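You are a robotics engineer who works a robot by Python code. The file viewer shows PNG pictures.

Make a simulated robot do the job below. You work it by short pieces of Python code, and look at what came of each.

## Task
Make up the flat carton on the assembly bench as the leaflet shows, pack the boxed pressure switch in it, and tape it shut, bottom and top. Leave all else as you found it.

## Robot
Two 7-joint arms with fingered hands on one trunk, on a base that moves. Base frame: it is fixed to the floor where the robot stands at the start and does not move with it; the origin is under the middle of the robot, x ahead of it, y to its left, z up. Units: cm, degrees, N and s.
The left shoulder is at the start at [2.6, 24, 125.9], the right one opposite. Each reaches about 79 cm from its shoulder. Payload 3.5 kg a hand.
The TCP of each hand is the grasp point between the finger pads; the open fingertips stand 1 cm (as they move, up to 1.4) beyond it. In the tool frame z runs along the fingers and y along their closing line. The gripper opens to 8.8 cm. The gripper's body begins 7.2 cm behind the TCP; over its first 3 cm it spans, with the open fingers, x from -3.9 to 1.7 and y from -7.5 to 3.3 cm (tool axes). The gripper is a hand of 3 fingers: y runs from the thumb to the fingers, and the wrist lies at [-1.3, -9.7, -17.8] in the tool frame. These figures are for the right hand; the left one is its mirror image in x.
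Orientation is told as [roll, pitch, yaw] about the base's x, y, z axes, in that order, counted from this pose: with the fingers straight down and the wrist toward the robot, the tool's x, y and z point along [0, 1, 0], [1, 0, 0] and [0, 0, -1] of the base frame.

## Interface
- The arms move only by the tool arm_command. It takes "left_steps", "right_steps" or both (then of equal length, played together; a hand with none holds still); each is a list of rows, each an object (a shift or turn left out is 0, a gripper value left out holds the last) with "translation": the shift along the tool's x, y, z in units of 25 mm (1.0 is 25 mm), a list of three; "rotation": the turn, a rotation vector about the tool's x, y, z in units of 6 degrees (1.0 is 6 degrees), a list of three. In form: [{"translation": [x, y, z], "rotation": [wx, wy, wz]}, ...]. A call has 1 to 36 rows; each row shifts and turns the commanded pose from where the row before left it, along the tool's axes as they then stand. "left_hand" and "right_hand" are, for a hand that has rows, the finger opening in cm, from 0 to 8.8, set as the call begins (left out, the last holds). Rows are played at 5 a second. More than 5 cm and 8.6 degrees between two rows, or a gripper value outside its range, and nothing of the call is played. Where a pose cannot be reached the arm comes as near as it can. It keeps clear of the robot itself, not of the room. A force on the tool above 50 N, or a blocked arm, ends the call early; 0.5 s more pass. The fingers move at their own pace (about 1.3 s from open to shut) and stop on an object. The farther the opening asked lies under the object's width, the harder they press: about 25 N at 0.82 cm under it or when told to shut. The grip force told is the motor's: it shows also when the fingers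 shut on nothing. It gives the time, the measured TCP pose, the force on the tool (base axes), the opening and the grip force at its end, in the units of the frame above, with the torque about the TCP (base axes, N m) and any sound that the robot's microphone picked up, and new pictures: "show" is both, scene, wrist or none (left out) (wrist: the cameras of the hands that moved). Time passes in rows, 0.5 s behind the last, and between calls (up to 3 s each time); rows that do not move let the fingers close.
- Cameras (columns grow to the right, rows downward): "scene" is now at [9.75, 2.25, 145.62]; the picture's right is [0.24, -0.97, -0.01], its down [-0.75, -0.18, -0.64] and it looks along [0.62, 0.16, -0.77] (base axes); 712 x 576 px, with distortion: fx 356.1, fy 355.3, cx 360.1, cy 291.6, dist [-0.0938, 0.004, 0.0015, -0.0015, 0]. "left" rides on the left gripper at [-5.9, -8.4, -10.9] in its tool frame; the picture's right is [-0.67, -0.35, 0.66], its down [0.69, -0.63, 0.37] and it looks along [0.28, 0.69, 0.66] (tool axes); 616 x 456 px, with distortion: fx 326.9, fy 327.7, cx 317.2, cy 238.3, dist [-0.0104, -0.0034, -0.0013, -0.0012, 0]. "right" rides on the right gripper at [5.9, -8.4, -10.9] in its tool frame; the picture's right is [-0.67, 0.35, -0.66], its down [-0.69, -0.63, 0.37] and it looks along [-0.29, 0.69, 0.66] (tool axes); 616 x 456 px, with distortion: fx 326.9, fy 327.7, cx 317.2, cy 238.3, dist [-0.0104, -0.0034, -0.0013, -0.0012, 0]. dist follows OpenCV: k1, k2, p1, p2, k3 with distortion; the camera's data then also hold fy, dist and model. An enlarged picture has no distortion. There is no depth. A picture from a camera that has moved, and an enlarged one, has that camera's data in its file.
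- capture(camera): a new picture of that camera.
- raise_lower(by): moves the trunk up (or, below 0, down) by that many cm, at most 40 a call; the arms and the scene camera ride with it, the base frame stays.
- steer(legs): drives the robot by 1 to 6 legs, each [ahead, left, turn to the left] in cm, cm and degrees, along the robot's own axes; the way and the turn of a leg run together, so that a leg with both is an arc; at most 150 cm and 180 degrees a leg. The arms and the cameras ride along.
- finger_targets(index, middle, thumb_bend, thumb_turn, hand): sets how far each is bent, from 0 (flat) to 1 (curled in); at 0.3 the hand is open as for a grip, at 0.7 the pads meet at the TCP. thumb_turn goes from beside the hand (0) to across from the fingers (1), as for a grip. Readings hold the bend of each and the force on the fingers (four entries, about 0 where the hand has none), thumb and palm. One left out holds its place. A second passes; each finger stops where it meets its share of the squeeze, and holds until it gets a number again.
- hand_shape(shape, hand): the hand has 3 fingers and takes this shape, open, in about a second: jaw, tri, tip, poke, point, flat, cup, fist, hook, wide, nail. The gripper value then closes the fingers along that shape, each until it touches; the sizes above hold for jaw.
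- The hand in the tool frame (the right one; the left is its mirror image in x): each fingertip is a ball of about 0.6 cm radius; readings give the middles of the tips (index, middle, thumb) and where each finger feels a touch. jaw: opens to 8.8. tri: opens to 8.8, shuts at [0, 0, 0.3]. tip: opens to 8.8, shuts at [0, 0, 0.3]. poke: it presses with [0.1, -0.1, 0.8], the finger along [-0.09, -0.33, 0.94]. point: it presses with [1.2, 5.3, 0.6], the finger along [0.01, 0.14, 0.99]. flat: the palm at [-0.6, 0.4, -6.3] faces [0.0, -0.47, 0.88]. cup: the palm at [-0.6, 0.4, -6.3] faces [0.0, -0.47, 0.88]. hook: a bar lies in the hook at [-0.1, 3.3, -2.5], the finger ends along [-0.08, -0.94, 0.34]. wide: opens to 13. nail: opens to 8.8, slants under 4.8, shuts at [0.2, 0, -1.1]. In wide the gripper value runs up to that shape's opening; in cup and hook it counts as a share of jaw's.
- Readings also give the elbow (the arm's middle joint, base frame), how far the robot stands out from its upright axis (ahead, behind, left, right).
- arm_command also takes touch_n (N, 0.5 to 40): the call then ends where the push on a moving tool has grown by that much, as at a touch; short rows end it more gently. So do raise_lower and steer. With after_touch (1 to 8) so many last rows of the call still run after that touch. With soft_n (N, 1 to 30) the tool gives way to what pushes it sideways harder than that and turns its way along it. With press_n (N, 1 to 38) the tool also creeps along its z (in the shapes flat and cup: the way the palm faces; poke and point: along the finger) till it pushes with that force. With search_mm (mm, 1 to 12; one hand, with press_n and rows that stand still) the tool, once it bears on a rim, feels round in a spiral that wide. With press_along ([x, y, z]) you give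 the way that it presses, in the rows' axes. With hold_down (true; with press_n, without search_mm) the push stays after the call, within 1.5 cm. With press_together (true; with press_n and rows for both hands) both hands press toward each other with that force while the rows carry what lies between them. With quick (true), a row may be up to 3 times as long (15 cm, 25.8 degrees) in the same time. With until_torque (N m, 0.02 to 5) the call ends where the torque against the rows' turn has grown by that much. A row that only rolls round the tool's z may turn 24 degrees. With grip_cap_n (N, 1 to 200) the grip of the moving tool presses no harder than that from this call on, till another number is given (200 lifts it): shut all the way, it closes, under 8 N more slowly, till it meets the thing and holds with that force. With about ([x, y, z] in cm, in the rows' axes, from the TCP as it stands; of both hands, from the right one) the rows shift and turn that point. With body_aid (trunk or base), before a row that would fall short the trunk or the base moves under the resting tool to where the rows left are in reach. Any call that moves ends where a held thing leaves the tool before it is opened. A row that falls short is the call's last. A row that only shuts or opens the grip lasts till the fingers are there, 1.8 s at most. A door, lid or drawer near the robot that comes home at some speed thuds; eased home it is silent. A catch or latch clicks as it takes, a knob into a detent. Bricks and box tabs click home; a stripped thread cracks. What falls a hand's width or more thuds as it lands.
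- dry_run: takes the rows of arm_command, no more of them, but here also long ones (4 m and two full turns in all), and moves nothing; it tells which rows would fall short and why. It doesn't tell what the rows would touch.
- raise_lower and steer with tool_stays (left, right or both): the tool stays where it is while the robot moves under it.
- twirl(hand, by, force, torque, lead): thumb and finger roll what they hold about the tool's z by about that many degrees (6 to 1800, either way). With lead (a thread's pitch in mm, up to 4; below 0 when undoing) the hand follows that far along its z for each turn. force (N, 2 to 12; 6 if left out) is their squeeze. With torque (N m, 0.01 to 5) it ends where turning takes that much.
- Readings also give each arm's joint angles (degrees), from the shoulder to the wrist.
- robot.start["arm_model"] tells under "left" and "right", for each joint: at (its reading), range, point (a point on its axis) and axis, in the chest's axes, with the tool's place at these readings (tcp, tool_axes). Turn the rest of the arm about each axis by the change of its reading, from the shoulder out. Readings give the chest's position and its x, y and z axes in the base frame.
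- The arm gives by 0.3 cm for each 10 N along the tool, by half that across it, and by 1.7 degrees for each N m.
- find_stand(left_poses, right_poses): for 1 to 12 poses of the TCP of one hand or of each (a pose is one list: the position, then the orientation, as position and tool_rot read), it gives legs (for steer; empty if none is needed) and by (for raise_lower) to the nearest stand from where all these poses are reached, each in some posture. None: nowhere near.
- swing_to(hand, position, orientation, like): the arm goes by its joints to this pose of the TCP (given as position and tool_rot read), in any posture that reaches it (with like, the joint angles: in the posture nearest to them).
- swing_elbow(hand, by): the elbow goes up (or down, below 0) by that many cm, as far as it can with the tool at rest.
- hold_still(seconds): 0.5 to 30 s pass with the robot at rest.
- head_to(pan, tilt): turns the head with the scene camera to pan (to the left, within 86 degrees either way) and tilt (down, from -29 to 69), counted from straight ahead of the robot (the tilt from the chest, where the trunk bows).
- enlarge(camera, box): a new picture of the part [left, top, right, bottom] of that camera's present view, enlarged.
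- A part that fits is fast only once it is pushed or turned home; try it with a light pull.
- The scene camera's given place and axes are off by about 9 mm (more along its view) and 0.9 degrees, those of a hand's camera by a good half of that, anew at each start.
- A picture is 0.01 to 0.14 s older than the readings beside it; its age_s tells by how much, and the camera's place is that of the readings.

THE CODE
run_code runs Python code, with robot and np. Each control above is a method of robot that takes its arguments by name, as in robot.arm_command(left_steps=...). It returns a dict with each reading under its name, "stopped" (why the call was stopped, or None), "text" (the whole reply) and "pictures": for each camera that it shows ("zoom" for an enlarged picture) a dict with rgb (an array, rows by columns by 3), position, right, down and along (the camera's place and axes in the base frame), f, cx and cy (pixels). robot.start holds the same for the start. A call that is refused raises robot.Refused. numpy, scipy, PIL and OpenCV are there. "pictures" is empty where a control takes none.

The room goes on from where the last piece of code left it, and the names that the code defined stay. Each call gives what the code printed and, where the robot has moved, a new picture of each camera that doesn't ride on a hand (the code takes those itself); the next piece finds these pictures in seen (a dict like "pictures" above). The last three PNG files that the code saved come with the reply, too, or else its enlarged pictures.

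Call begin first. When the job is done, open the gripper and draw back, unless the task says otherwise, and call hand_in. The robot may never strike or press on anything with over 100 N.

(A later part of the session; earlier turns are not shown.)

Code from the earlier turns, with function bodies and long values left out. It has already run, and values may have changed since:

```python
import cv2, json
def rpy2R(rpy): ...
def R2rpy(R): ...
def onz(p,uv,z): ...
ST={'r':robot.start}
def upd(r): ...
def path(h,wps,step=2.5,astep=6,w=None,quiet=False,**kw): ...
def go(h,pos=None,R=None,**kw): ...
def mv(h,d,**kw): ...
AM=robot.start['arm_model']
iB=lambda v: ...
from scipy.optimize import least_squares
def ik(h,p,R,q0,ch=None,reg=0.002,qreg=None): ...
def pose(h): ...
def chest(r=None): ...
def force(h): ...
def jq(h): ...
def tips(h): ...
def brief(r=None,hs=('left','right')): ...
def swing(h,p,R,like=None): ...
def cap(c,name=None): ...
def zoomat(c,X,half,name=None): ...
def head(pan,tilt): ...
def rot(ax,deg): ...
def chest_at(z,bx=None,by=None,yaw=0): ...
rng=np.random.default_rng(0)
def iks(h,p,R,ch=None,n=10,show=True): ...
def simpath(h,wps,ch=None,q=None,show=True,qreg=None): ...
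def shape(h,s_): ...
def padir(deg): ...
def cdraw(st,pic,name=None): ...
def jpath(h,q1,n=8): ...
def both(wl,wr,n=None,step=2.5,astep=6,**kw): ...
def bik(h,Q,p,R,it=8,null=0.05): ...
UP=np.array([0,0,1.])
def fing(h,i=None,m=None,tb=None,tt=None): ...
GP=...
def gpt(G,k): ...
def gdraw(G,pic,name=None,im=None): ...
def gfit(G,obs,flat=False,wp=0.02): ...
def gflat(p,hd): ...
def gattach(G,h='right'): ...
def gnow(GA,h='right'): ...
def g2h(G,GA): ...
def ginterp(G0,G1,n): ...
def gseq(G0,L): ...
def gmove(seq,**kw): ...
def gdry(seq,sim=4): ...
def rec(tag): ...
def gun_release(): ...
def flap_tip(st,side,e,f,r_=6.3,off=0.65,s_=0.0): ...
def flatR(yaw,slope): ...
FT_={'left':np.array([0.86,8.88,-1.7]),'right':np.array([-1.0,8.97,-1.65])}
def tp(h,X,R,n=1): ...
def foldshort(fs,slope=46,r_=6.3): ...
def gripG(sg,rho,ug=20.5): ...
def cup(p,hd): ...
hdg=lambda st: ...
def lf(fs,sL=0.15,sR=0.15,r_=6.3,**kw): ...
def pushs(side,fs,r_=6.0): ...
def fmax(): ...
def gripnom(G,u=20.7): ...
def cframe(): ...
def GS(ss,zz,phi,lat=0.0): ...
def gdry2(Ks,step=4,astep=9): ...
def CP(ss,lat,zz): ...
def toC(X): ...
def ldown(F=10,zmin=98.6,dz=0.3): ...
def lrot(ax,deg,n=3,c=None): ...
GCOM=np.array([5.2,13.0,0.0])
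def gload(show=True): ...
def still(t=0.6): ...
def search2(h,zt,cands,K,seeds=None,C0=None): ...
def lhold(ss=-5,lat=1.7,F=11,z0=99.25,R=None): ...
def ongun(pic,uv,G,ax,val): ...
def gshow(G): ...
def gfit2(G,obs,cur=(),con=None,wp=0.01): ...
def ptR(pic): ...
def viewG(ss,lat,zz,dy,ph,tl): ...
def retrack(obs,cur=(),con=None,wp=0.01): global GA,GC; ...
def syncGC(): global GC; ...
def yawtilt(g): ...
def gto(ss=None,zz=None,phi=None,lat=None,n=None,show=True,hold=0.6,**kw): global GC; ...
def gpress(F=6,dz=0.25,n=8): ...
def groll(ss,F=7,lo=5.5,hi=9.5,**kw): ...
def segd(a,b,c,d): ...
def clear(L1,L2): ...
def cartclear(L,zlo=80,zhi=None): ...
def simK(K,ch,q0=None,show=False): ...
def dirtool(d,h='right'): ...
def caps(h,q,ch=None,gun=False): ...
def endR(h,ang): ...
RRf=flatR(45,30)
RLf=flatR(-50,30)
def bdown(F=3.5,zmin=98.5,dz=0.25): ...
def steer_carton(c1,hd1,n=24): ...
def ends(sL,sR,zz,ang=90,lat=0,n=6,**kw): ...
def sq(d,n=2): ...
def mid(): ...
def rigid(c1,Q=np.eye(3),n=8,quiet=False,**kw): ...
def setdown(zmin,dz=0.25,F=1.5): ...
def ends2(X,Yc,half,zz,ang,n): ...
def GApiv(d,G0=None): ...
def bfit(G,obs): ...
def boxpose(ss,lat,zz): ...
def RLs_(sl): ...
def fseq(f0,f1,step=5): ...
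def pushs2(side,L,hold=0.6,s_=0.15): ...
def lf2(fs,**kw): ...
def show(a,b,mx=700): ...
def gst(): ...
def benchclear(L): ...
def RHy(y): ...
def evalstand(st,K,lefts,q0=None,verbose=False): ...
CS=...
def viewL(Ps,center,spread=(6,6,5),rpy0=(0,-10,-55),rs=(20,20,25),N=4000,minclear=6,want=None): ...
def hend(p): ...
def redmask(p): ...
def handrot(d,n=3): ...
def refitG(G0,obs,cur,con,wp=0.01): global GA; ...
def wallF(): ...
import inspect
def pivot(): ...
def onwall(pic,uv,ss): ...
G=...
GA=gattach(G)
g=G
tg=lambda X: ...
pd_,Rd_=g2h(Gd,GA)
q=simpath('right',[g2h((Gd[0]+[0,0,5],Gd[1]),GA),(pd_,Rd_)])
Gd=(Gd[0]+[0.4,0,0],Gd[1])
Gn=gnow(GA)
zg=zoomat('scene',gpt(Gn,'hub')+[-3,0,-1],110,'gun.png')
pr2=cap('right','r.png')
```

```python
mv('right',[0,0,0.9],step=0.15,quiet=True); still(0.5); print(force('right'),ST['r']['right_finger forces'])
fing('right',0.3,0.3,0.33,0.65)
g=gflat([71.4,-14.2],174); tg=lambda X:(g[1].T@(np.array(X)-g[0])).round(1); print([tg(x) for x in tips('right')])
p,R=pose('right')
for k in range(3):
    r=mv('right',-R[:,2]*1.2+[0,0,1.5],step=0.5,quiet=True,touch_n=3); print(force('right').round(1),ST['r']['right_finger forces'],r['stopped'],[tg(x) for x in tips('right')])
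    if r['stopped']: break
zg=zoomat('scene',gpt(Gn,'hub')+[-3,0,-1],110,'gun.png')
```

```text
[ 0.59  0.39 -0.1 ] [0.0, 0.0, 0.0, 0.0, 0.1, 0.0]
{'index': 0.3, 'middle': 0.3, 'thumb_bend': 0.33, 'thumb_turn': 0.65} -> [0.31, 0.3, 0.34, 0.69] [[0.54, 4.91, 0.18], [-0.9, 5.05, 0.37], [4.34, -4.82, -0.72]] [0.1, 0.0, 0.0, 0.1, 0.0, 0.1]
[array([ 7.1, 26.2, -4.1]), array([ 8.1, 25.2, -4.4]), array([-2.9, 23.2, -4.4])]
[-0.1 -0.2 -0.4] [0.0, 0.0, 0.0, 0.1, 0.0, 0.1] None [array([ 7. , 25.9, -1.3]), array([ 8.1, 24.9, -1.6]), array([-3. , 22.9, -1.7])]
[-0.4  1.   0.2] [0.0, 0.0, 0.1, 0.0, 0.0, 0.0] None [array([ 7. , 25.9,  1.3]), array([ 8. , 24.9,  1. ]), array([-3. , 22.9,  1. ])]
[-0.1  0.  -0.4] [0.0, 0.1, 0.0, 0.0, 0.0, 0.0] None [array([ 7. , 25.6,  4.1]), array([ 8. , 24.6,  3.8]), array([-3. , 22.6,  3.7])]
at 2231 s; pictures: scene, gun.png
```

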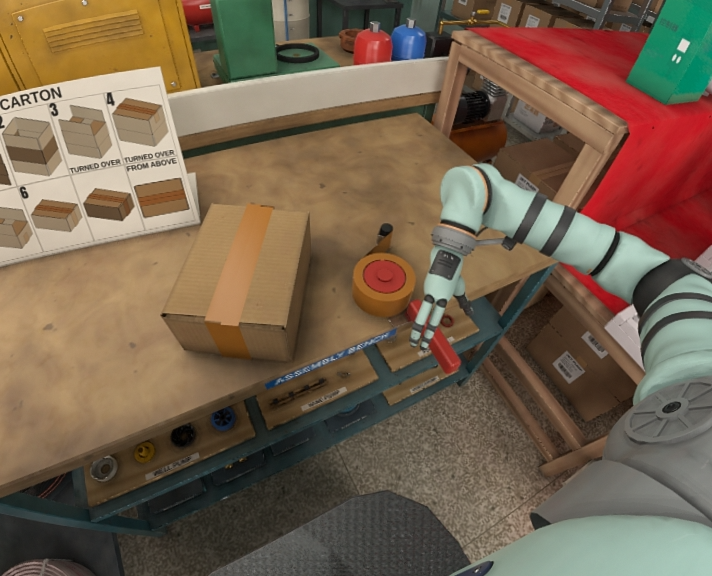

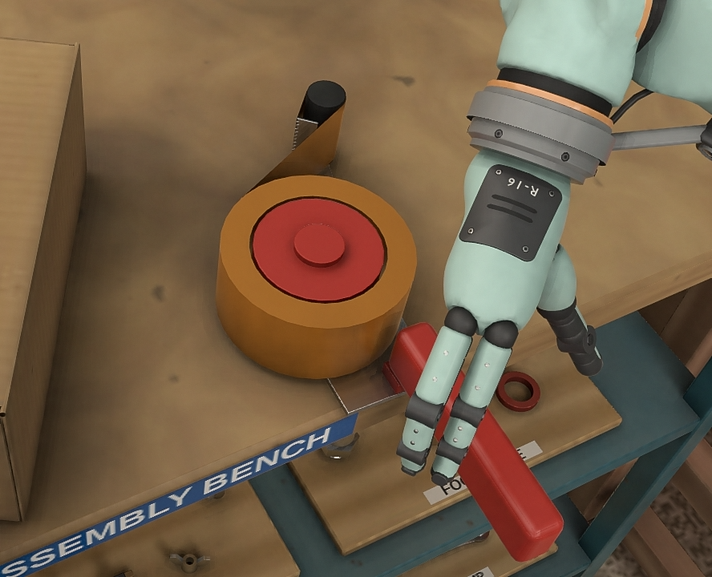

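```python
Gr=gfit(gflat([71.4,-14.2],174),[(zg,(325,95),'roller'),(zg,(319,243),'hub'),(zg,(347,413),'plate')],flat=True)
mv('right',[0,0,9],step=2,quiet=True); shape('right','jaw'); pr2=cap('right','r.png'); p,R=pose('right'); brief()
campR=R.T@(pr2['position']-p); crR=R.T@pr2['right']; cdR=R.T@pr2['down']; caR=R.T@pr2['along']
```

```text
gun [ 71.88 -13.43  83.  ] [[0.052, 0.999, 0.0], [-0.999, 0.052, 0.0], [0.0, -0.0, 1.0]] res [0.15 0.28 0.14] d [ 0.48  0.77 -0.    0.    0.    3.01]
t=2233.4 stopped=None
 left: p=[ 60.02  44.86 111.59] rpy=[ -2.   -9.8 -64.2] F=[-0.7  0.6 -0.4] M=[-0.01  0.   -0.02] w=0.0 g=0.0 ff=[0.0, 0.0, 0.1, 0.0, 0.1, 0.1] j=[ 58  84 -20 111 142 -83   4] elb=[ 35.  73. 116.]
 right: p=[49.53 -8.6  95.11] rpy=[  6.   -9.7 121.5] F=[ 0.5 -0.8  0.3] M=[-0.05 -0.03  0.02] w=8.38 g=0.1 ff=[0.0, 0.0, 0.0, 0.0, 0.0, 0.0] j=[ 34  74 -18 106 -98 127  55] elb=[ 33. -30. 107.]
  > stops so far: 3, the hardest at 52 N
at 2233 s; pictures: scene, r.png
```

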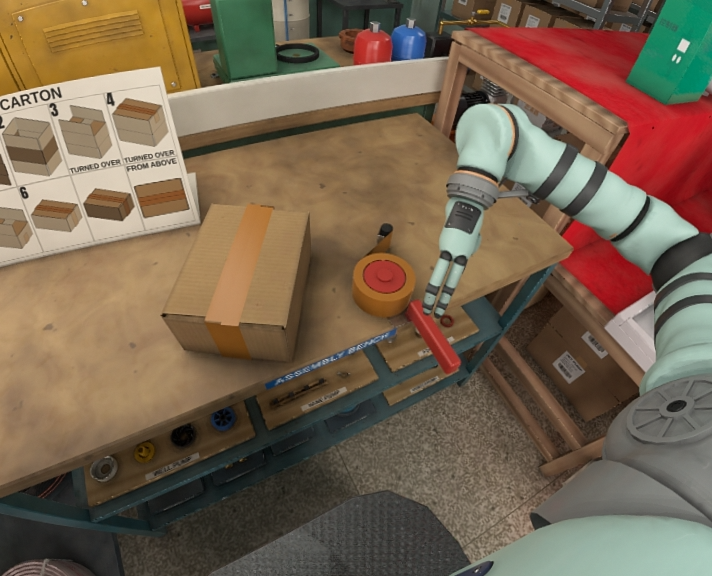

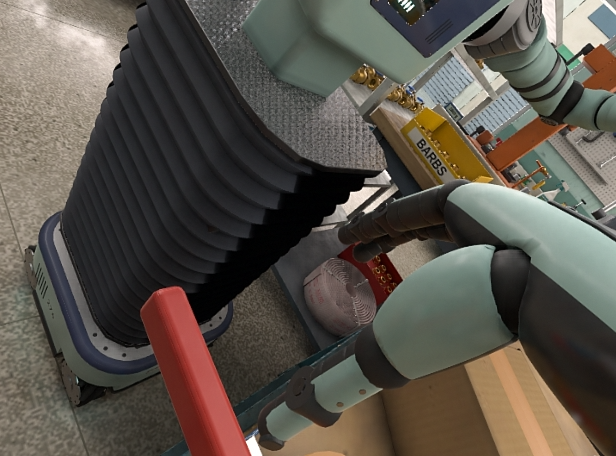

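```python
maskR=np.ones((456,616),np.uint8); cv2.fillPoly(maskR,[np.array([[616,225],[470,175],[335,225],[330,330],[250,420],[250,456],[616,456]],np.int32)],0)
distR=cv2.distanceTransform(np.pad(maskR,1),cv2.DIST_L2,3)[1:-1,1:-1]
Wc=CP(-12.4,0,85.5); RESV=[]
for st in ((15,22,113,0),(19,12,113,0),(21,8,113,0)):
    c,C=chest_at(st[2],st[0],st[1],st[3]); PP=[];RS=[];info=[]
    for k in range(60000):
        R_=rpy2R([rng.uniform(-30,50),rng.uniform(-40,40),rng.uniform(0,120)]); cpos=np.array([rng.uniform(70,95),rng.uniform(-35,-5),rng.uniform(95,112)]); p_=cpos-R_@campR; d=R_.T@(Wc-cpos)
        if d@caR<5: continue
        u=317+327*(d@crR)/(d@caR); v=238+327*(d@cdR)/(d@caR)
        if not(0<u<615 and 0<v<455) or distR[int(v),int(u)]<75: continue
        cs=(-12.4-toC(cpos)[0])/np.linalg.norm(d)
        if cs<0.3 or p_[2]<92: continue
        PP.append(C.T@(p_-c)); RS.append(C.T@R_); info.append((round(cs,2),R2rpy(R_).round(0),p_.round(0),round(u),round(v),p_,R_))
        if len(PP)>1200: break
    Q,e,P=bik('right',np.tile([50,50,-30,70,-90,100,40.],(len(PP),1)),np.array(PP),np.array(RS),it=40)
    rg=np.array(AM['right']['range']); mg=np.minimum(np.minimum(Q-rg[:,0],rg[:,1]-Q).min(1),np.minimum(np.abs(Q[:,5])-15,Q[:,3]-28))
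    ok=np.nonzero((e<0.3)&(mg>5)&(Q[:,5]>0))[0]; print(st,len(PP),len(ok))
    for i in sorted(ok,key=lambda i:-info[i][0])[:4]:
        L=caps('right',Q[i],(c,C)); print('  ',len(RESV),info[i][:5],Q[i].round(0),round(mg[i]),cartclear(L)); RESV.append((st,info[i][5],info[i][6],Q[i]))
```

```text
(15, 22, 113, 0) 1201 0
(19, 12, 113, 0) 1201 18
   0 (np.float64(0.39), array([-29.,  -6., 108.]), array([ 87., -12.,  97.]), 276, 165) [  80.   42.  -37.   33. -102.  101.   34.] 5 (np.float64(15.3), 'palm')
   1 (np.float64(0.35), array([-25.,   0., 101.]), array([ 86., -16.,  94.]), 330, 140) [  73.   47.  -37.   45. -106.   95.   46.] 17 (np.float64(15.6), 'palm')
   2 (np.float64(0.35), array([-24.,   8., 103.]), array([ 85., -22.,  99.]), 350, 136) [  82.   53.  -44.   37. -109.  105.   35.] 9 (np.float64(23.0), 'palm')
   3 (np.float64(0.33), array([-28., -17.,  96.]), array([ 87., -13.,  98.]), 208, 149) [ 71.  46. -26.  44. -98.  93.  52.] 16 (np.float64(17.4), 'palm')
(21, 8, 113, 0) 1201 94
   4 (np.float64(0.45), array([-28.,   5., 115.]), array([90., -6., 97.]), 281, 148) [  86.   33.  -44.   35. -107.   96.   39.] 7 (np.float64(13.1), 'palm')
   5 (np.float64(0.44), array([-26.,  -0., 102.]), array([ 90., -12.,  96.]), 285, 106) [  80.   39.  -39.   39. -106.   91.   51.] 11 (np.float64(15.7), 'palm')
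   6 (np.float64(0.43), array([49., 40., 10.]), array([ 82., -20.,  96.]), 121, 202) [  75.   47.  -33.   36. -123.  118.  164.] 8 (np.float64(22.8), 'palm')
   7 (np.float64(0.41), array([-23.,  25., 107.]), array([90., -9., 92.]), 404, 96) [  86.   35.  -59.   46. -117.   86.   61.] 18 (np.float64(10.5), 'palm')
at 2233 s; pictures: none, as the robot has not moved
```

```python
import io,contextlib
hits=[]
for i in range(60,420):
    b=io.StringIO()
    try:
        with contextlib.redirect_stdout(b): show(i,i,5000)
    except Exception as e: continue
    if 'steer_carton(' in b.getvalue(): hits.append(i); 
print(hits)
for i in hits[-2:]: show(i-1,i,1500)
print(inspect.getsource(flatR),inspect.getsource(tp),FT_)
```

```text
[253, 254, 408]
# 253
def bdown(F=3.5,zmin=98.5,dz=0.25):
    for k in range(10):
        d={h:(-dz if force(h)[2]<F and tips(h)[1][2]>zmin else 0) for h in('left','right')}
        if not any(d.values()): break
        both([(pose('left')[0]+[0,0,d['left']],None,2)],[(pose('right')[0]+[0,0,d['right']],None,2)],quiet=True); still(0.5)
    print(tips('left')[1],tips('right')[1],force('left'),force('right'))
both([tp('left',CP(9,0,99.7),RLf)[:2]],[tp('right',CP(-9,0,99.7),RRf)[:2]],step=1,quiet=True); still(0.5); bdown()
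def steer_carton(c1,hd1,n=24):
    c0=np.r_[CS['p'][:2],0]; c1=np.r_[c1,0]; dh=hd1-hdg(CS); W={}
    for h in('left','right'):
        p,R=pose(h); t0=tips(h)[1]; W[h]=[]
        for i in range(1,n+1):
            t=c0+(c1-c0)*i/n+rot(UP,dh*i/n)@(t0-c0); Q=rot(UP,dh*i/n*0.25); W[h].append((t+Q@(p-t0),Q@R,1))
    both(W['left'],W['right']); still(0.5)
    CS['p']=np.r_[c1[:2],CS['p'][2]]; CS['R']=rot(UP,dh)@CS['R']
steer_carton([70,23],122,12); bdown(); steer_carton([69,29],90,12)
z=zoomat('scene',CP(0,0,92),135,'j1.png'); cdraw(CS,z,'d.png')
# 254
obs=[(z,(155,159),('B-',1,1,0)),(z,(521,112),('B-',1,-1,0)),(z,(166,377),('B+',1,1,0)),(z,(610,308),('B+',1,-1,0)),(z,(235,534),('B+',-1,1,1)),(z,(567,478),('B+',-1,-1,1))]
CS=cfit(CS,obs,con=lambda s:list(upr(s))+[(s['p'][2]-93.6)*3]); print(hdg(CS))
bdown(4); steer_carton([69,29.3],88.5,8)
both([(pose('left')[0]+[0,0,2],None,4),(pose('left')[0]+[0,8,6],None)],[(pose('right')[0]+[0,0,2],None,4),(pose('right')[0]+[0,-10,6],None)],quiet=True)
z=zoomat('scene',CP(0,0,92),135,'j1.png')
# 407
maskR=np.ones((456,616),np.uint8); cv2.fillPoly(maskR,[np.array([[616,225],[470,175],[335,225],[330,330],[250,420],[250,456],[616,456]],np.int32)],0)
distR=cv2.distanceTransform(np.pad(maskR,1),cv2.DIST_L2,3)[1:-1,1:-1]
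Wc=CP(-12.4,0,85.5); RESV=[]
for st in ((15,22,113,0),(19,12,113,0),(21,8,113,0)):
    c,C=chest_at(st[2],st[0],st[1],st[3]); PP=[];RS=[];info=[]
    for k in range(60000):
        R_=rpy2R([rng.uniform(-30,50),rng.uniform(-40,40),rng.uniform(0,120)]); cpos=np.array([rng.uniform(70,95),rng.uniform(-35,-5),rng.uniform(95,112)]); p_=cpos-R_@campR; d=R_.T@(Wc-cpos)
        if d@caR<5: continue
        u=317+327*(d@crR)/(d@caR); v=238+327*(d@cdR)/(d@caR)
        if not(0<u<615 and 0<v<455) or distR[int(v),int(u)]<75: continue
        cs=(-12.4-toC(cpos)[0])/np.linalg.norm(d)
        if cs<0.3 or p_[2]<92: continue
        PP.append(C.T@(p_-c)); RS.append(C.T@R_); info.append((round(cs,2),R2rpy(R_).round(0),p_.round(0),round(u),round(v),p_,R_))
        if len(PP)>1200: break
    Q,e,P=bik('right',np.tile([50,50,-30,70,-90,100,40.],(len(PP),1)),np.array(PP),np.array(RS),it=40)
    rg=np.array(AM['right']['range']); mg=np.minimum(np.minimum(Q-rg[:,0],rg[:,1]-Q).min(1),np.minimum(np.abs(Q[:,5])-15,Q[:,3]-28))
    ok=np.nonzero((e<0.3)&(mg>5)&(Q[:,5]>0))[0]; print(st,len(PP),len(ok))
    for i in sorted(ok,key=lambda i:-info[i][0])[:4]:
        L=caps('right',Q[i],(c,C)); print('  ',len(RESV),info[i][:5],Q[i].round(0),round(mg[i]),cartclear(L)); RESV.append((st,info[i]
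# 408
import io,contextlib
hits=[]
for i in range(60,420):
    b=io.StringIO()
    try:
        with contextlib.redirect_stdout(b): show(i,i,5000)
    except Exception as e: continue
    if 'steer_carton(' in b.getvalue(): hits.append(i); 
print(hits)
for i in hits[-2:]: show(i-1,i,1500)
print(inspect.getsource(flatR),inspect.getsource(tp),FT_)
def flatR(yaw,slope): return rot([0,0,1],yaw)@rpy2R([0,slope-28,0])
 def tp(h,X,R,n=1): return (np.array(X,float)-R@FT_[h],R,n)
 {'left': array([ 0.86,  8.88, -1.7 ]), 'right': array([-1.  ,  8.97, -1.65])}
at 2233 s; pictures: none, as the robot has not moved
```

```python
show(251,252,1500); print(R2rpy(RLf),R2rpy(RRf))
for st in ((15,22,113,0),(15,22,118,0),(17,22,118,0)):
  ch=chest_at(st[2],st[0],st[1],st[3])
  for nm,cc_,hd_,dy in (('start',(71,13.7),149,0),('end',(69,32),100,-12)):
    s_=padir(hd_); c_=np.r_[cc_,91.0]
    wl=tp('left',c_+9*s_,rot(UP,dy)@RLf); wr=tp('right',c_-9*s_,rot(UP,dy)@RRf)
    ql,e1=ik('left',wl[0],wl[1],jq('left'),ch); qr,e2=ik('right',wr[0],wr[1],[50,50,-35,70,-110,80,0],ch)
    print(st,nm,ql.round(0),round(e1,2),qr.round(0),round(e2,2),clear(caps('left',ql,ch),caps('right',qr,ch)),benchclear(caps('right',qr,ch)[:4]),benchclear(caps('left',ql,ch)[:4]),[x.round(0) for x in caps('right',qr,ch)[3][:2]])
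```

```text
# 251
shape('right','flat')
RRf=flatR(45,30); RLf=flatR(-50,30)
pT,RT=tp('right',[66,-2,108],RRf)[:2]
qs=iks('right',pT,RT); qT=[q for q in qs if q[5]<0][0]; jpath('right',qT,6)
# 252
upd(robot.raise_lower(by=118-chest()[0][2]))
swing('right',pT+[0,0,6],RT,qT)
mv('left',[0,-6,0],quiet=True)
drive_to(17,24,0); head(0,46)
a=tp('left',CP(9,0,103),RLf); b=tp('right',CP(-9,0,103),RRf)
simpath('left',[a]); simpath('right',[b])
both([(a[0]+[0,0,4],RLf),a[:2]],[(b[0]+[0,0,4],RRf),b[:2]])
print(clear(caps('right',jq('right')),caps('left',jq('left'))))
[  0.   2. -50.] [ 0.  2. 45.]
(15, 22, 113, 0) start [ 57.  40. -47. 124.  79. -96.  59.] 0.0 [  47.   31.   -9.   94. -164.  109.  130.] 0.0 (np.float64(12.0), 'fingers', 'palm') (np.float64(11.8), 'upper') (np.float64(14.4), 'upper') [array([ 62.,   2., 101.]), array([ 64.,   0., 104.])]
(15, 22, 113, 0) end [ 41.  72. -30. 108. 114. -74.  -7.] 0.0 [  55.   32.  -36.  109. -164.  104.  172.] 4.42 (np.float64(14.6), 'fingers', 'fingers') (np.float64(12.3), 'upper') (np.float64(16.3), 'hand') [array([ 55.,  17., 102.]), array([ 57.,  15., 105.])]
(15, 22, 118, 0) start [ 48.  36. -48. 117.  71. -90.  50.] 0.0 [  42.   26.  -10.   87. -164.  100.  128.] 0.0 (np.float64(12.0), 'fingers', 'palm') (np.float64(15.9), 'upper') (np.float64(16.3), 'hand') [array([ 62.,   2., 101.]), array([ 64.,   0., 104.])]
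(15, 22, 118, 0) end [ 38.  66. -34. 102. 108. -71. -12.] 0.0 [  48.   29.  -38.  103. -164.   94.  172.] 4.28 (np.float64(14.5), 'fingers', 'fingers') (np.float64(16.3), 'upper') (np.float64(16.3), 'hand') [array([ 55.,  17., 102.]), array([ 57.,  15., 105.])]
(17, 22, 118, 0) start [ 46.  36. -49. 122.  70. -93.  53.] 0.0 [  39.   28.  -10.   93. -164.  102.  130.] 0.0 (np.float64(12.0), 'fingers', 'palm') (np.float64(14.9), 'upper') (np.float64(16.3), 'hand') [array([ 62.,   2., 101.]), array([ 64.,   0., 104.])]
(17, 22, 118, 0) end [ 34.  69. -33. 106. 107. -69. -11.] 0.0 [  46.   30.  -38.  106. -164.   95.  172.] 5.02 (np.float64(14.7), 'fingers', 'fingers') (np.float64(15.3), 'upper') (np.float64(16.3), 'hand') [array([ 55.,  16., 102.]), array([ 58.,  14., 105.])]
at 2233 s; pictures: none, as the robot has not moved
```

```python
upd(robot.raise_lower(by=118-chest()[0][2])); head(-5,46)
Rr=rpy2R([0,0,60]); b=(CP(-9,0,98),Rr); a=tp('left',CP(9,0,96),RLf)
simpath('right',[([62,-6,102],rpy2R([0,0,85])),b,(CP(-9,0,91.3),Rr),([69,22,91.3],rpy2R([0,0,45]))]); simpath('left',[a,tp('left',[69,40,91],rot(UP,-15)@RLf)])
path('right',[([62,-6,102],rpy2R([0,0,85])),b],w=0,step=2.5)
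path('left',[(a[0]+[0,0,6],RLf),a[:2]],step=2.5)
print(clear(caps('right',jq('right')),caps('left',jq('left'))),tips('right'),tips('left'))
z=zoomat('scene',CP(0,0,88),130,'j1.png'); cdraw(CS,z,'j1.png')
```

```text
[ 62.  -6. 102.] [  50.   69.  -28.   95. -101.   99.   97.] err 0.0 m 49 elb [ 37. -27. 113.]
   [78.73  9.07 98.  ] [  71.   34.  -37.   58. -126.   85.  122.] err 0.0 m 38 elb [ 49. -11. 111.]
   [78.73  9.07 91.3 ] [  66.   30.  -36.   54. -126.   79.  119.] err 0.0 m 38 elb [ 48. -10. 108.]
   [69.  22.  91.3] [  56.   22.  -40.   88. -161.   86.  165.] err 0.0 m 3 elb [ 45.  -7. 102.]
   [56.86 24.56 94.61] [ 52.  37. -45. 120.  79. -96.  54.] err 0.0 m 24 elb [ 43.  58. 103.]
   [64.44 47.73 89.61] [ 34.  50. -17.  94. 106. -93. -12.] err 0.0 m 50 elb [ 35.  66. 102.]
t=2239.7 stopped=None
 right: p=[78.61  9.19 98.17] rpy=[-0.3  0.2 60.2] F=[ 0.8  0.6 -0.3] M=[0.   0.01 0.  ] w=0.0 g=24.9 ff=[0.0, 0.1, 0.0, 0.0, 0.0, 0.0] j=[  73   38  -45   61 -117   80  126] elb=[ 49. -12. 112.]
  > stops so far: 3, the hardest at 52 N
t=2243.0 stopped=None
 left: p=[56.98 24.5  94.64] rpy=[ -0.1   2.1 -49.9] F=[ 0.7  0.4 -0.2] M=[-0.01 -0.03  0.  ] w=0.0 g=0.1 ff=[0.1, 0.0, 0.1, 0.0, 0.1, 0.0] j=[ 66  46 -60 121  78 -81  60] elb=[ 46.  60. 110.]
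  > stops so far: 3, the hardest at 52 N
(np.float64(13.9), 'palm', 'fingers') [[77.98  9.05 98.06]
 [79.67  8.78 97.89]
 [78.94  9.4  98.31]] [[61.45 17.66 96.41]
 [63.37 18.27 95.93]
 [57.57 18.56 98.44]]
at 2243 s; pictures: scene, j1.png
```

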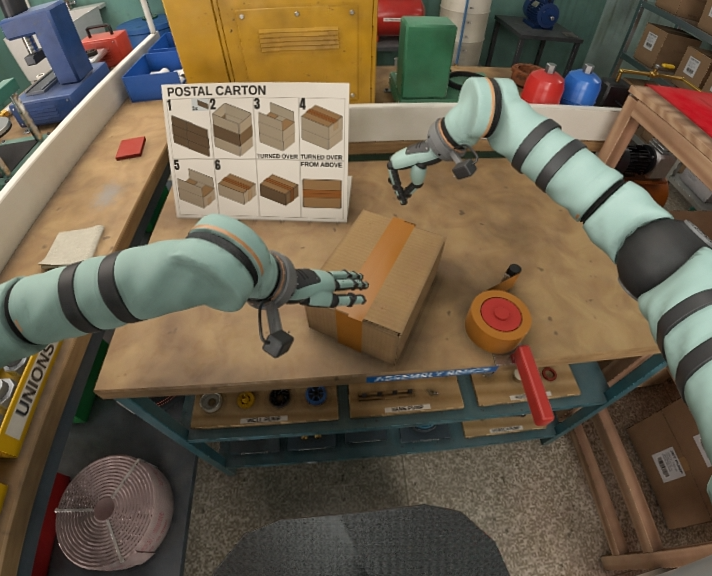

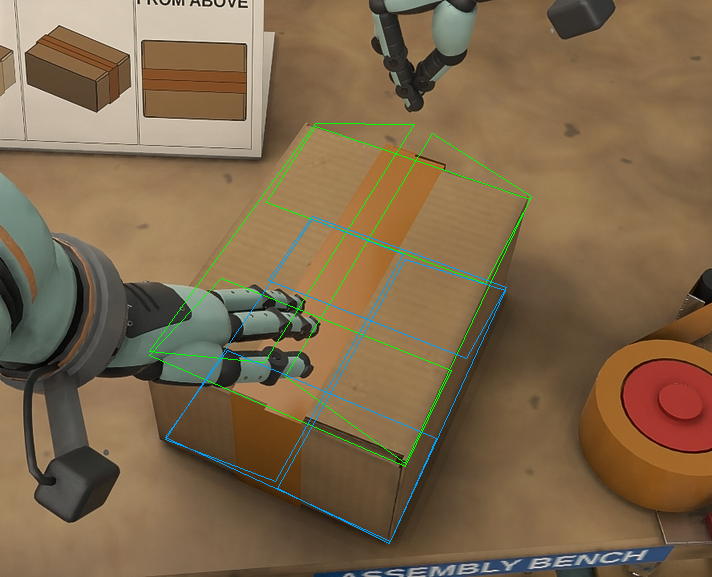

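```python
both([tp('left',CP(9,0,91.5),RLf)[:2]],[(CP(-9,0,91.8),Rr)],step=1,quiet=True); still(0.5); print(tips('right')[:,2],force('right'),force('left'))
bdown(3.8,zmin=90.3,dz=0.15)
def steer2(c1,hd1,n=12,kl=0.25,kr=-0.12):
    c0=np.r_[CS['p'][:2],0]; c1=np.r_[c1,0]; dh=hd1-hdg(CS); W={}
    for h,kk in(('left',kl),('right',kr)):
        p,R=pose(h); t0=tips(h)[1] if h=='left' else tips(h).mean(0); W[h]=[]
        for i in range(1,n+1):
            t=c0+(c1-c0)*i/n+rot(UP,dh*i/n)@(t0-c0); Q=rot(UP,dh*i/n*kk); W[h].append((t+Q@(p-t0),Q@R,1))
    both(W['left'],W['right']); still(0.5)
    CS['p']=np.r_[c1[:2],CS['p'][2]]; CS['R']=rot(UP,dh)@CS['R']
steer2([70,22.5],121,14)
z=zoomat('scene',CP(0,0,88),130,'j1.png'); cdraw(CS,z,'j1.png')
```

```text
[91.51 91.32 91.76] [ 0.13 -0.84  0.3 ] [ 0.02  0.1  -0.4 ]
[63.34 18.28 90.87] [79.79  8.47 91.08] [0.14 0.69 4.3 ] [1.26 0.15 6.1 ]
t=2255.7 stopped=None
 left: p=[59.77 37.17 89.29] rpy=[  0.1   1.7 -56.9] F=[-0.3 -1.2 -0.1] M=[ 0.01  0.04 -0.04] w=0.0 g=0.0 ff=[0.0, 0.0, 0.1, 0.0, 0.0, 0.0] j=[ 53  64 -57 115  86 -59  19] elb=[ 39.  68. 111.]
 right: p=[74.66 14.73 91.21] rpy=[ 0.  -0.1 63.5] F=[ 1.3 -1.8  4.5] M=[-0.02 -0.03  0.01] w=0.0 g=24.7 ff=[0.0, 0.0, 0.1, 0.0, 0.0, 0.0] j=[  66   34  -48   70 -121   72  134] elb=[ 48. -11. 108.]
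  > stops so far: 3, the hardest at 52 N
at 2256 s; pictures: scene, j1.png
```

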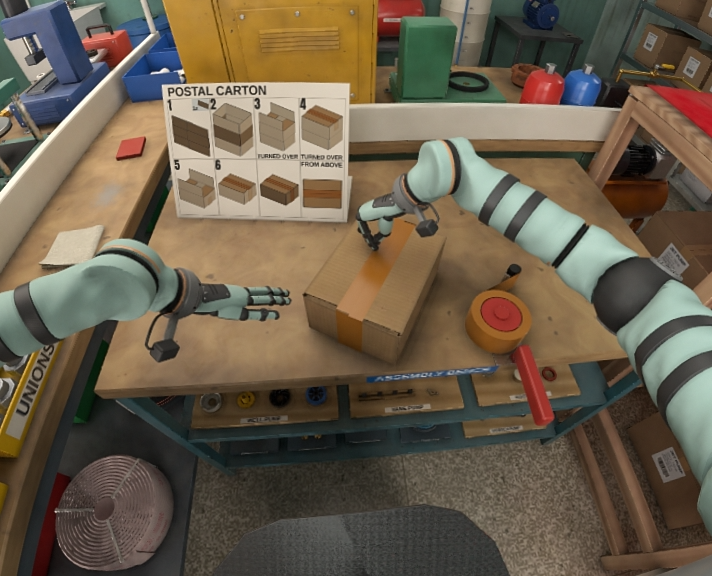

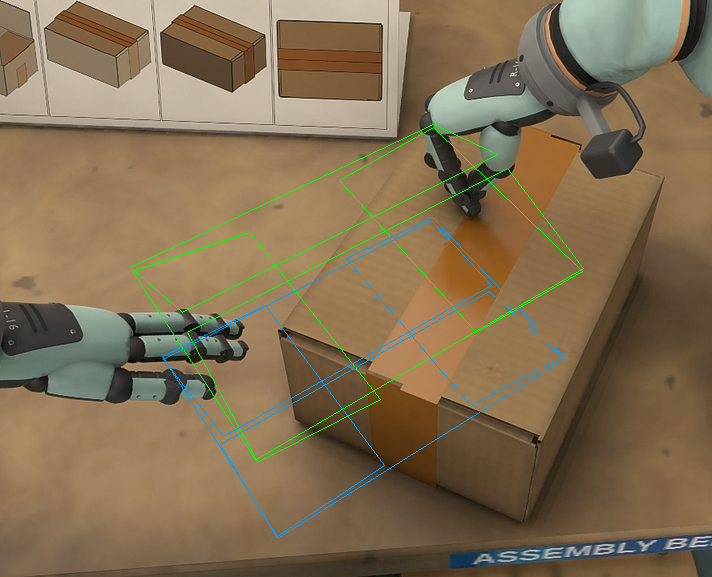

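```python
both([(pose('left')[0]+[0,0,3],None,2),(np.array([55,52,106.]),None)],[(pose('right')[0]+[0,0,3],None,4),(np.array([68,-8,110.]),rpy2R([0,0,55]))],quiet=True); brief()
CS['p']=np.r_[71.0,13.7,CS['p'][2]]; CS['R']=rot(UP,149.2-hdg(CS))@CS['R']; print(hdg(CS))
z=zoomat('scene',CP(0,0,88),130,'j1.png'); cdraw(CS,z,'d.png')
pT=np.array([66,-8,110.]); RT=rpy2R([0,0,14])
for q in iks('right',pT,RT): print(q.round(0))
```

```text
t=2260.0 stopped=None
 left: p=[ 55.02  51.87 106.24] rpy=[  0.1   1.9 -56.9] F=[-1.  -0.4 -0.5] M=[ 0.03 -0.01  0.02] w=0.0 g=0.1 ff=[0.0, 0.1, 0.0, 0.0, 0.1, 0.0] j=[ 51 104 -41 120 137 -62 -11] elb=[ 26.  74. 126.]
 right: p=[ 67.95  -8.09 109.96] rpy=[ 0.1  0.3 54.8] F=[-0.5  1.   0.8] M=[-0.01 -0.02 -0.02] w=0.0 g=25.3 ff=[0.0, 0.0, 0.0, 0.0, 0.1, 0.0] j=[  62   73  -31   90 -106   93  127] elb=[ 38. -27. 118.]
  > stops so far: 3, the hardest at 52 N
149.2
   right [ 63.  82. -37. 111. 104. -85.  56.] m 33 elb [ 35. -29. 121.]
   right [  96.  -17.   81.  112.    5. -141.  -19.] m 6 elb [ 47.  13. 116.]
   right [ 92. -16.  76. 112.  75. 147.  50.] m 7 elb [ 48.  12. 114.]
[ 63.  82. -37. 111. 104. -85.  56.]
[  96.  -17.   81.  112.    5. -141.  -19.]
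[ 92. -16.  76. 112.  75. 147.  50.]
at 2260 s; pictures: scene, j1.png, d.png
```

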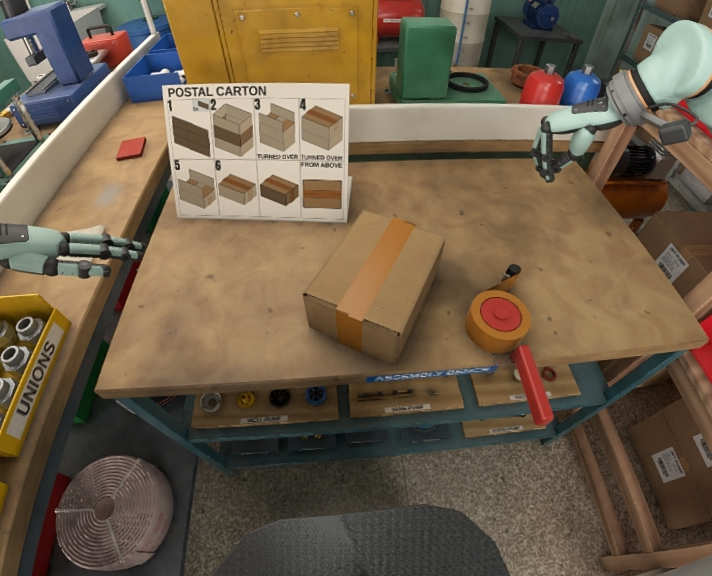

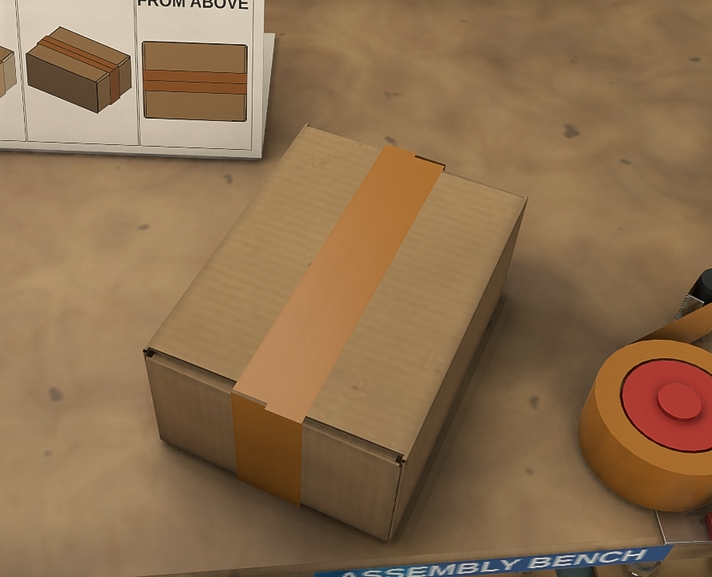

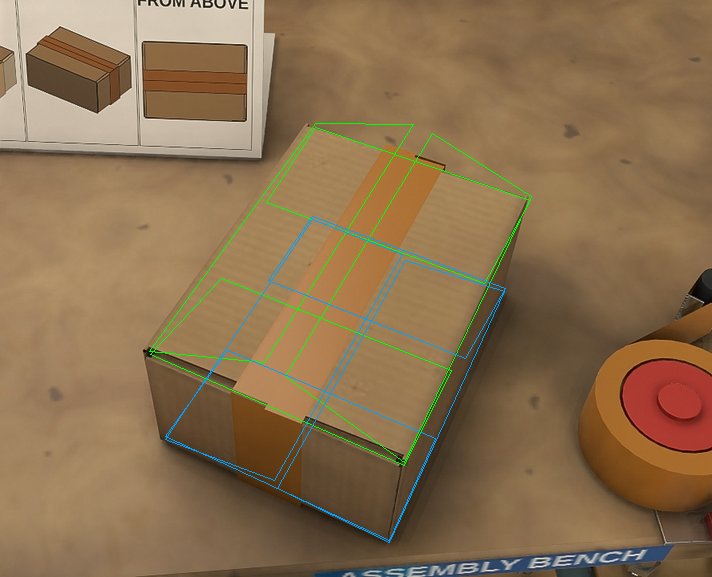

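```python
qT=[q for q in iks('right',pT,RT) if q[5]<0 and q[1]>20][0]; jpath('right',qT,8)
K=CP(-12.4,8.8,0); c_,s_,b_,hd_=cframe(); Pm=K+3.1*(s_-b_); print(K,Pm,b_)
Rk=rpy2R([0,0,14]); dpush=padir(100)
q=simpath('right',[(Pm-dpush*4+[0,0,97],Rk),(Pm-dpush*4+[0,0,87.3],Rk),(Pm+[0,0,87.3],Rk),(Pm+[1,17,87.3],Rk)],q=qT)
Xp=gpt(Gr,[3.65,20,-0.1]); print(Xp)
q=simpath('right',[([62,-8,100],rpy2R([0,0,-40])),(Xp+[0,0,8],rpy2R([0,0,-93])),(Xp,rpy2R([0,0,-93])),([68,-16,82.9],rpy2R([0,0,-70])),([80,-14,82.9],rpy2R([0,0,-30])),([86,-6.3,82.9],rpy2R([0,0,-1]))],q=qT)
```

```text
right [ 58.  79. -30. 110. 103. -90.  57.] m 34 elb [ 36. -29. 119.]
   right [  96.  -17.   81.  112.    5. -141.  -19.] m 6 elb [ 47.  13. 116.]
   right [ 95.  91. -80. 112. 104. -65.  51.] m 32 elb [ 34. -28. 128.]
[ 68.  -8. 110.] wrist [ 63. -17. 128.] elb [ 38. -27. 118.]
[ 69.  -2. 115.] wrist [ 62. -16. 128.] elb [ 38. -27. 118.]
[ 70.   2. 123.] wrist [ 62. -16. 128.] elb [ 38. -28. 118.]
[ 72.   2. 129.] wrist [ 61. -15. 128.] elb [ 37. -28. 118.]
[ 75.  -1. 132.] wrist [ 60. -14. 128.] elb [ 37. -28. 118.]
[ 78.  -5. 130.] wrist [ 59. -14. 128.] elb [ 37. -28. 118.]
[ 78.  -7. 124.] wrist [ 59. -13. 128.] elb [ 36. -28. 118.]
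[ 74.  -8. 116.] wrist [ 58. -12. 128.] elb [ 36. -29. 119.]
[ 66.  -8. 110.] wrist [ 57. -12. 128.] elb [ 36. -29. 119.]
[77.15 -0.21  0.  ] [76.07  4.04  0.  ] [-0.51 -0.86  0.  ]
   [76.76  0.1  97.  ] [ 56.  44. -30.  86.  74. -89.  48.] err 0.0 m 58 elb [ 44. -18. 107.]
   [76.76  0.1  87.3 ] [ 47.  36. -28.  79.  61. -77.  39.] err 0.0 m 59 elb [ 42. -16. 101.]
   [76.07  4.04 87.3 ] [ 47.  31. -28.  81.  57. -81.  44.] err 0.0 m 54 elb [ 42. -13. 100.]
   [77.07 21.04 87.3 ] [ 58.   7. -30.  64.  40. -83.  51.] err 0.0 m 30 elb [ 45.   0. 101.]
[52.1  -8.74 82.9 ]
   [ 62.  -8. 100.] [  56.   70.  -44.  123.   95. -131.  143.] err 0.0 m 21 elb [ 38. -27. 114.]
   [52.1  -8.74 90.9 ] [ 124.   50. -147.  113.  121.  -72.  172.] err 6.36 m 0 elb [ 46. -12. 134.]
   [52.1  -8.74 82.9 ] [ 110.   42. -147.  103.  117.  -65.  172.] err 7.07 m 0 elb [ 49. -10. 128.]
   [ 68.  -16.   82.9] [  88.   58. -116.   87.   85.  -80.  156.] err 4.54 m 16 elb [ 46. -19. 120.]
   [ 80.  -14.   82.9] [ 66.  50. -73.  60.  63. -62.  89.] err 0.0 m 58 elb [ 45. -18. 110.]
   [86.  -6.3 82.9] [ 68.  29. -50.  28.  69. -48.  27.] err 0.0 m 26 elb [ 49.  -9. 108.]
at 2260 s; pictures: none, as the robot has not moved
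```

```python
swing('right',pT,RT,qT)
path('right',[(Pm-dpush*4.5+[0,0,97],Rk)],w=8.8,step=2.5,quiet=True)
path('right',[(Pm-dpush*4.5+[0,0,87.3],Rk)],step=1.0,touch_n=3)
print(toC(tips('right')).round(1))
z=zoomat('scene',CP(-6,4,88),130,'j1.png'); pr2=cap('right','r.png')
```

```text
t=2264.0 stopped=None
 right: p=[ 66.1   -7.9  110.07] rpy=[ 0.   0.1 13.9] F=[ 0.4 -0.2  0.4] M=[-0.02  0.    0.  ] w=0.0 g=24.7 ff=[0.0, 0.0, 0.0, 0.0, 0.0, 0.1] j=[ 59  80 -32 111 104 -89  57] elb=[ 35. -29. 119.]
  > stops so far: 3, the hardest at 52 N
t=2271.0 stopped=None
 right: p=[76.67 -0.25 87.14] rpy=[ 0.   0.  14.3] F=[ 0.   1.1 -0.3] M=[ 0.01 -0.03 -0.01] w=8.15 g=0.1 ff=[0.0, 0.1, 0.0, 0.0, 0.0, 0.1] j=[ 54  46 -45  81  67 -67  45] elb=[ 43. -19. 106.]
  > stops so far: 3, the hardest at 52 N
[[-15.    5.3  86.8]
 [-16.2   6.1  86.8]
 [ -8.5  12.7  87. ]]
at 2272 s; pictures: scene, j1.png, r.png
```

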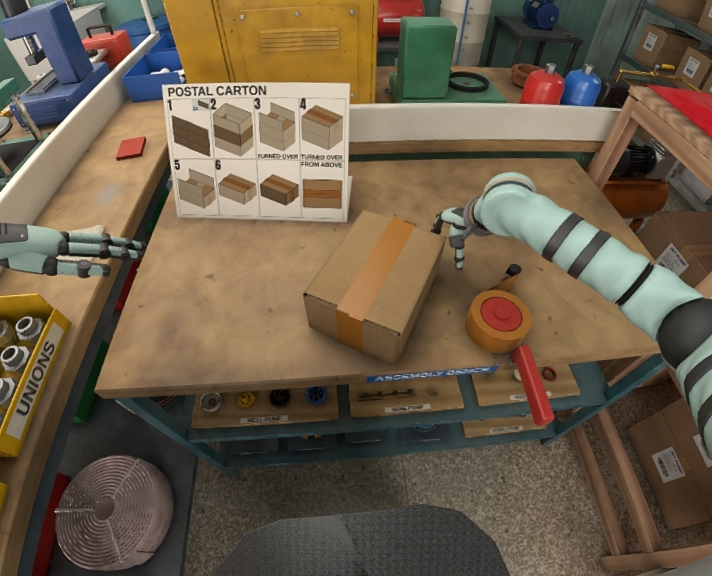

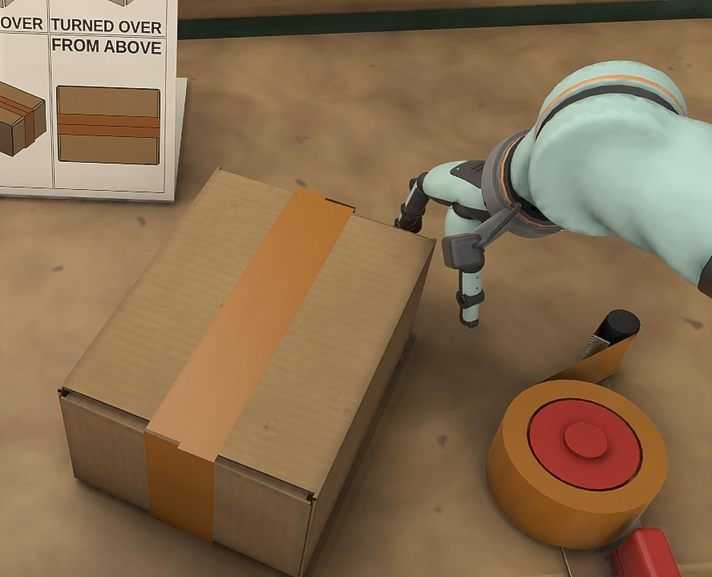

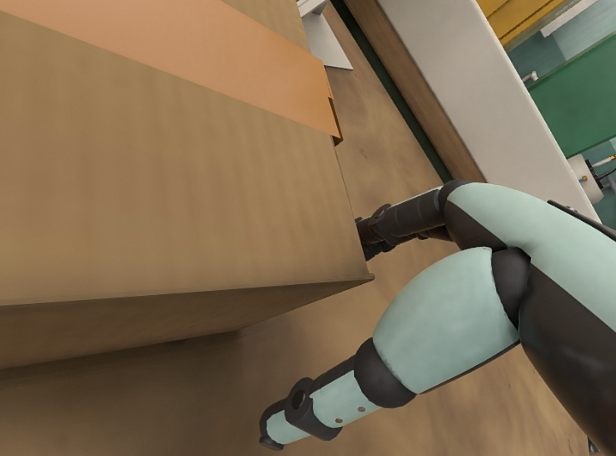

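```python
mv('right',[0,3.6,0],step=0.6,quiet=True); print(force('right'),ST['r']['right_finger forces'])
r=mv('right',[0.5,8,0],step=0.6,touch_n=8)
z=zoomat('scene',CP(0,0,88)+[0,6,0],130,'j1.png'); pr2=cap('right','r.png')
```

```text
[ 1.11 -2.06 -0.3 ] [0.7, 0.1, 0.1, 0.0, 0.8, 0.0]
t=2278.9 stopped=None
 right: p=[77.53 11.25 87.29] rpy=[ 0.1  0.  14.4] F=[ 0.2 -1.3  1.1] M=[0.08 0.06 0.05] w=7.54 g=0.1 ff=[0.1, 0.0, 0.0, 0.1, 1.5, 0.0] j=[ 60  32 -49  75  60 -73  56] elb=[ 46. -11. 105.]
  > stops so far: 3, the hardest at 52 N
at 2280 s; pictures: scene, j1.png, r.png
```

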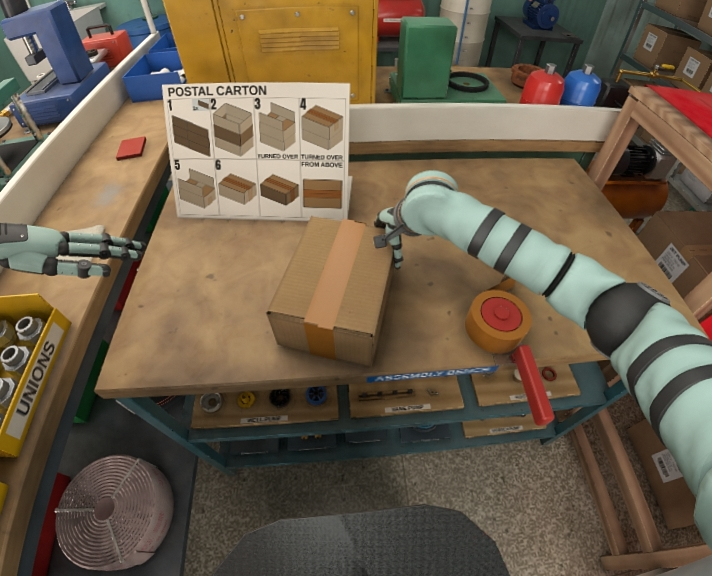

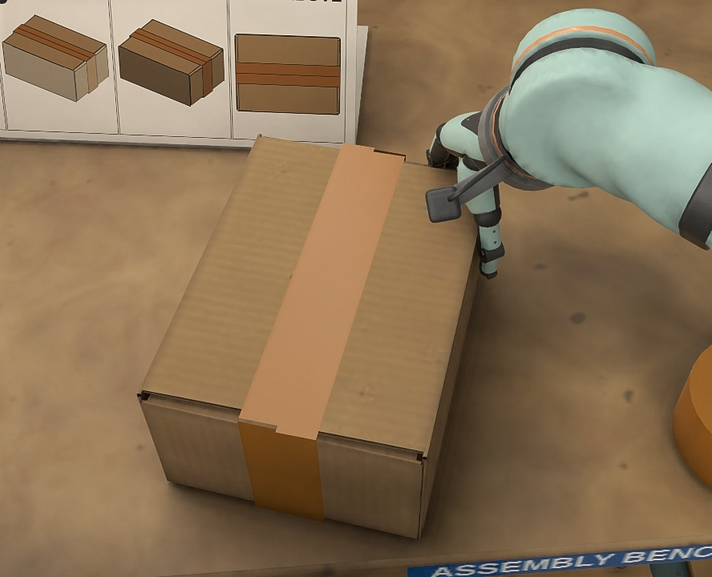

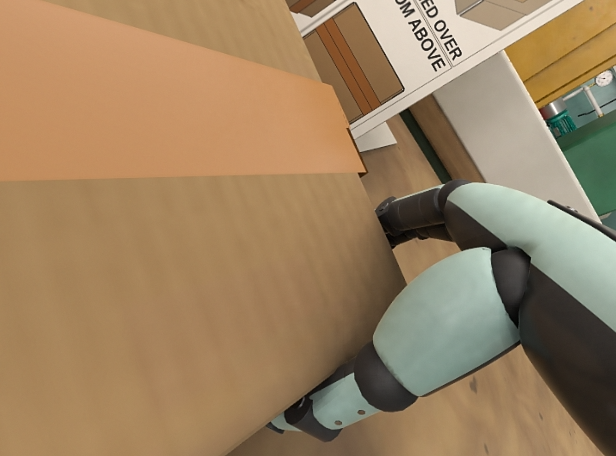

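```python
mv('right',[0.5,-2.5,0],step=1,quiet=True); mv('right',[0,0,9],step=1.5,quiet=True); go('right',[66,-2,98],rpy2R([0,0,0]),w=0,quiet=True)
def ctop(z,uvs,show=True):
    """uvs: top corners near-left(A+,-), near-right(A+,+), far-right, far-left; None where hidden"""
    M=np.array([[12.3,-8.7],[12.3,8.7],[-12.3,8.7],[-12.3,-8.7]]); idx=[i for i,u in enumerate(uvs) if u is not None]; X=np.array([onz(z,uvs[i],90.4)[:2] for i in idx])
    def f(x):
        s_=padir(x[2])[:2]; b_=padir(x[2]+90)[:2]; return (x[:2]+M[idx,:1]*s_+M[idx,1:]*b_-X).ravel()
    s=least_squares(f,np.r_[CS['p'][:2],hdg(CS)]); CS['R']=rot(UP,s.x[2]-hdg(CS))@CS['R']; CS['p']=np.r_[s.x[:2],CS['p'][2]]
    print('carton',s.x.round(1),'res',np.abs(s.fun).max().round(2),'corners',[CP(a,b,0)[:2].round(1).tolist() for a,b in M])
z=zoomat('scene',CP(0,0,88)+[0,6,0],130,'j1.png')
```

```text
at 2286 s; pictures: scene, j1.png
```

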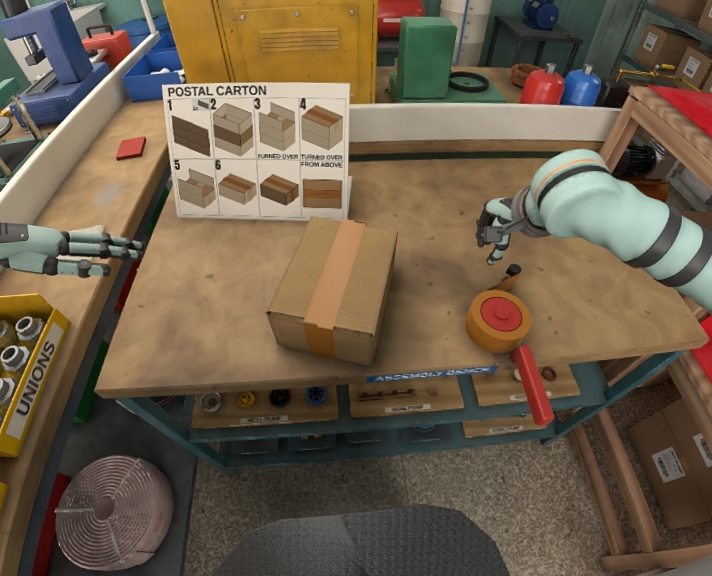

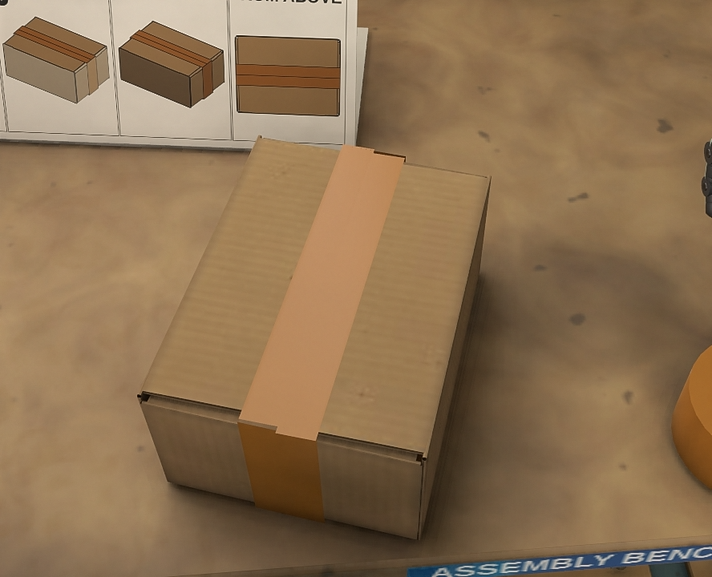

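```python
ctop(z,[(139,396),(427,459),(490,176),(260,136)])
c_,s_,b_,hd_=cframe(); P0=CP(9.0,12.3,0); R0=rpy2R([0,0,-5])
wps=[(P0+[0,0,96],R0),(P0+[0,0,87.6],R0)]
X=CP(9.0,10.0,87.6); W=[(X,R0)]
for i in range(6): X=X+2.1*padir(hd_-90+3-5*i); W.append((X,R0))
simpath('right',wps+W[::3]); print(cartclear(caps('right',jq('right'))), np.linalg.norm(P0[:2]-gpt(Gr,'hub')[:2]))
path('right',wps[:1],step=2,quiet=True); r=path('right',wps[1:],step=1,touch_n=3,quiet=True); print(r['stopped'])
if not r['stopped']: r=path('right',W,step=0.6,touch_n=8)
z=zoomat('scene',CP(0,0,88)+[2,5,0],130,'j1.png')
```

```text
carton [ 70.5  21.4 162. ] res 0.39 corners [[61.5, 33.5], [56.1, 16.9], [79.5, 9.3], [84.9, 25.8]]
   [58.11 12.47 96.  ] [  56.   38.  -50.  127.   84. -139.  132.] err 0.0 m 17 elb [ 45. -15. 104.]
   [58.11 12.47 87.6 ] [  43.   33.  -51.  121.   59. -124.  116.] err 0.0 m 23 elb [ 40. -14.  98.]
   [58.82 14.66 87.6 ] [  42.   27.  -49.  117.   56. -127.  113.] err 0.0 m 27 elb [ 40. -11.  97.]
   [60.97 20.56 87.6 ] [  44.   13.  -46.  105.   49. -127.  108.] err 0.0 m 36 elb [40. -4. 95.]
   [64.58 25.71 87.6 ] [  49.    4.  -44.   89.   41. -119.  101.] err 0.0 m 27 elb [42.  1. 97.]
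(np.float64(16.9), 'palm') 19.532862437587998
None
t=2299.7 stopped=None
 right: p=[64.88 25.83 87.72] rpy=[-0.1  0.  -5.3] F=[-0.9 -0.8  0.4] M=[ 0.04 -0.02 -0.08] w=0.02 g=25.2 ff=[0.1, 1.5, 0.1, 0.0, 0.0, 0.0] j=[  66   16  -65   91   60 -113  120] elb=[ 48.  -2. 104.]
  > stops so far: 3, the hardest at 52 N
at 2300 s; pictures: scene, j1.png
```

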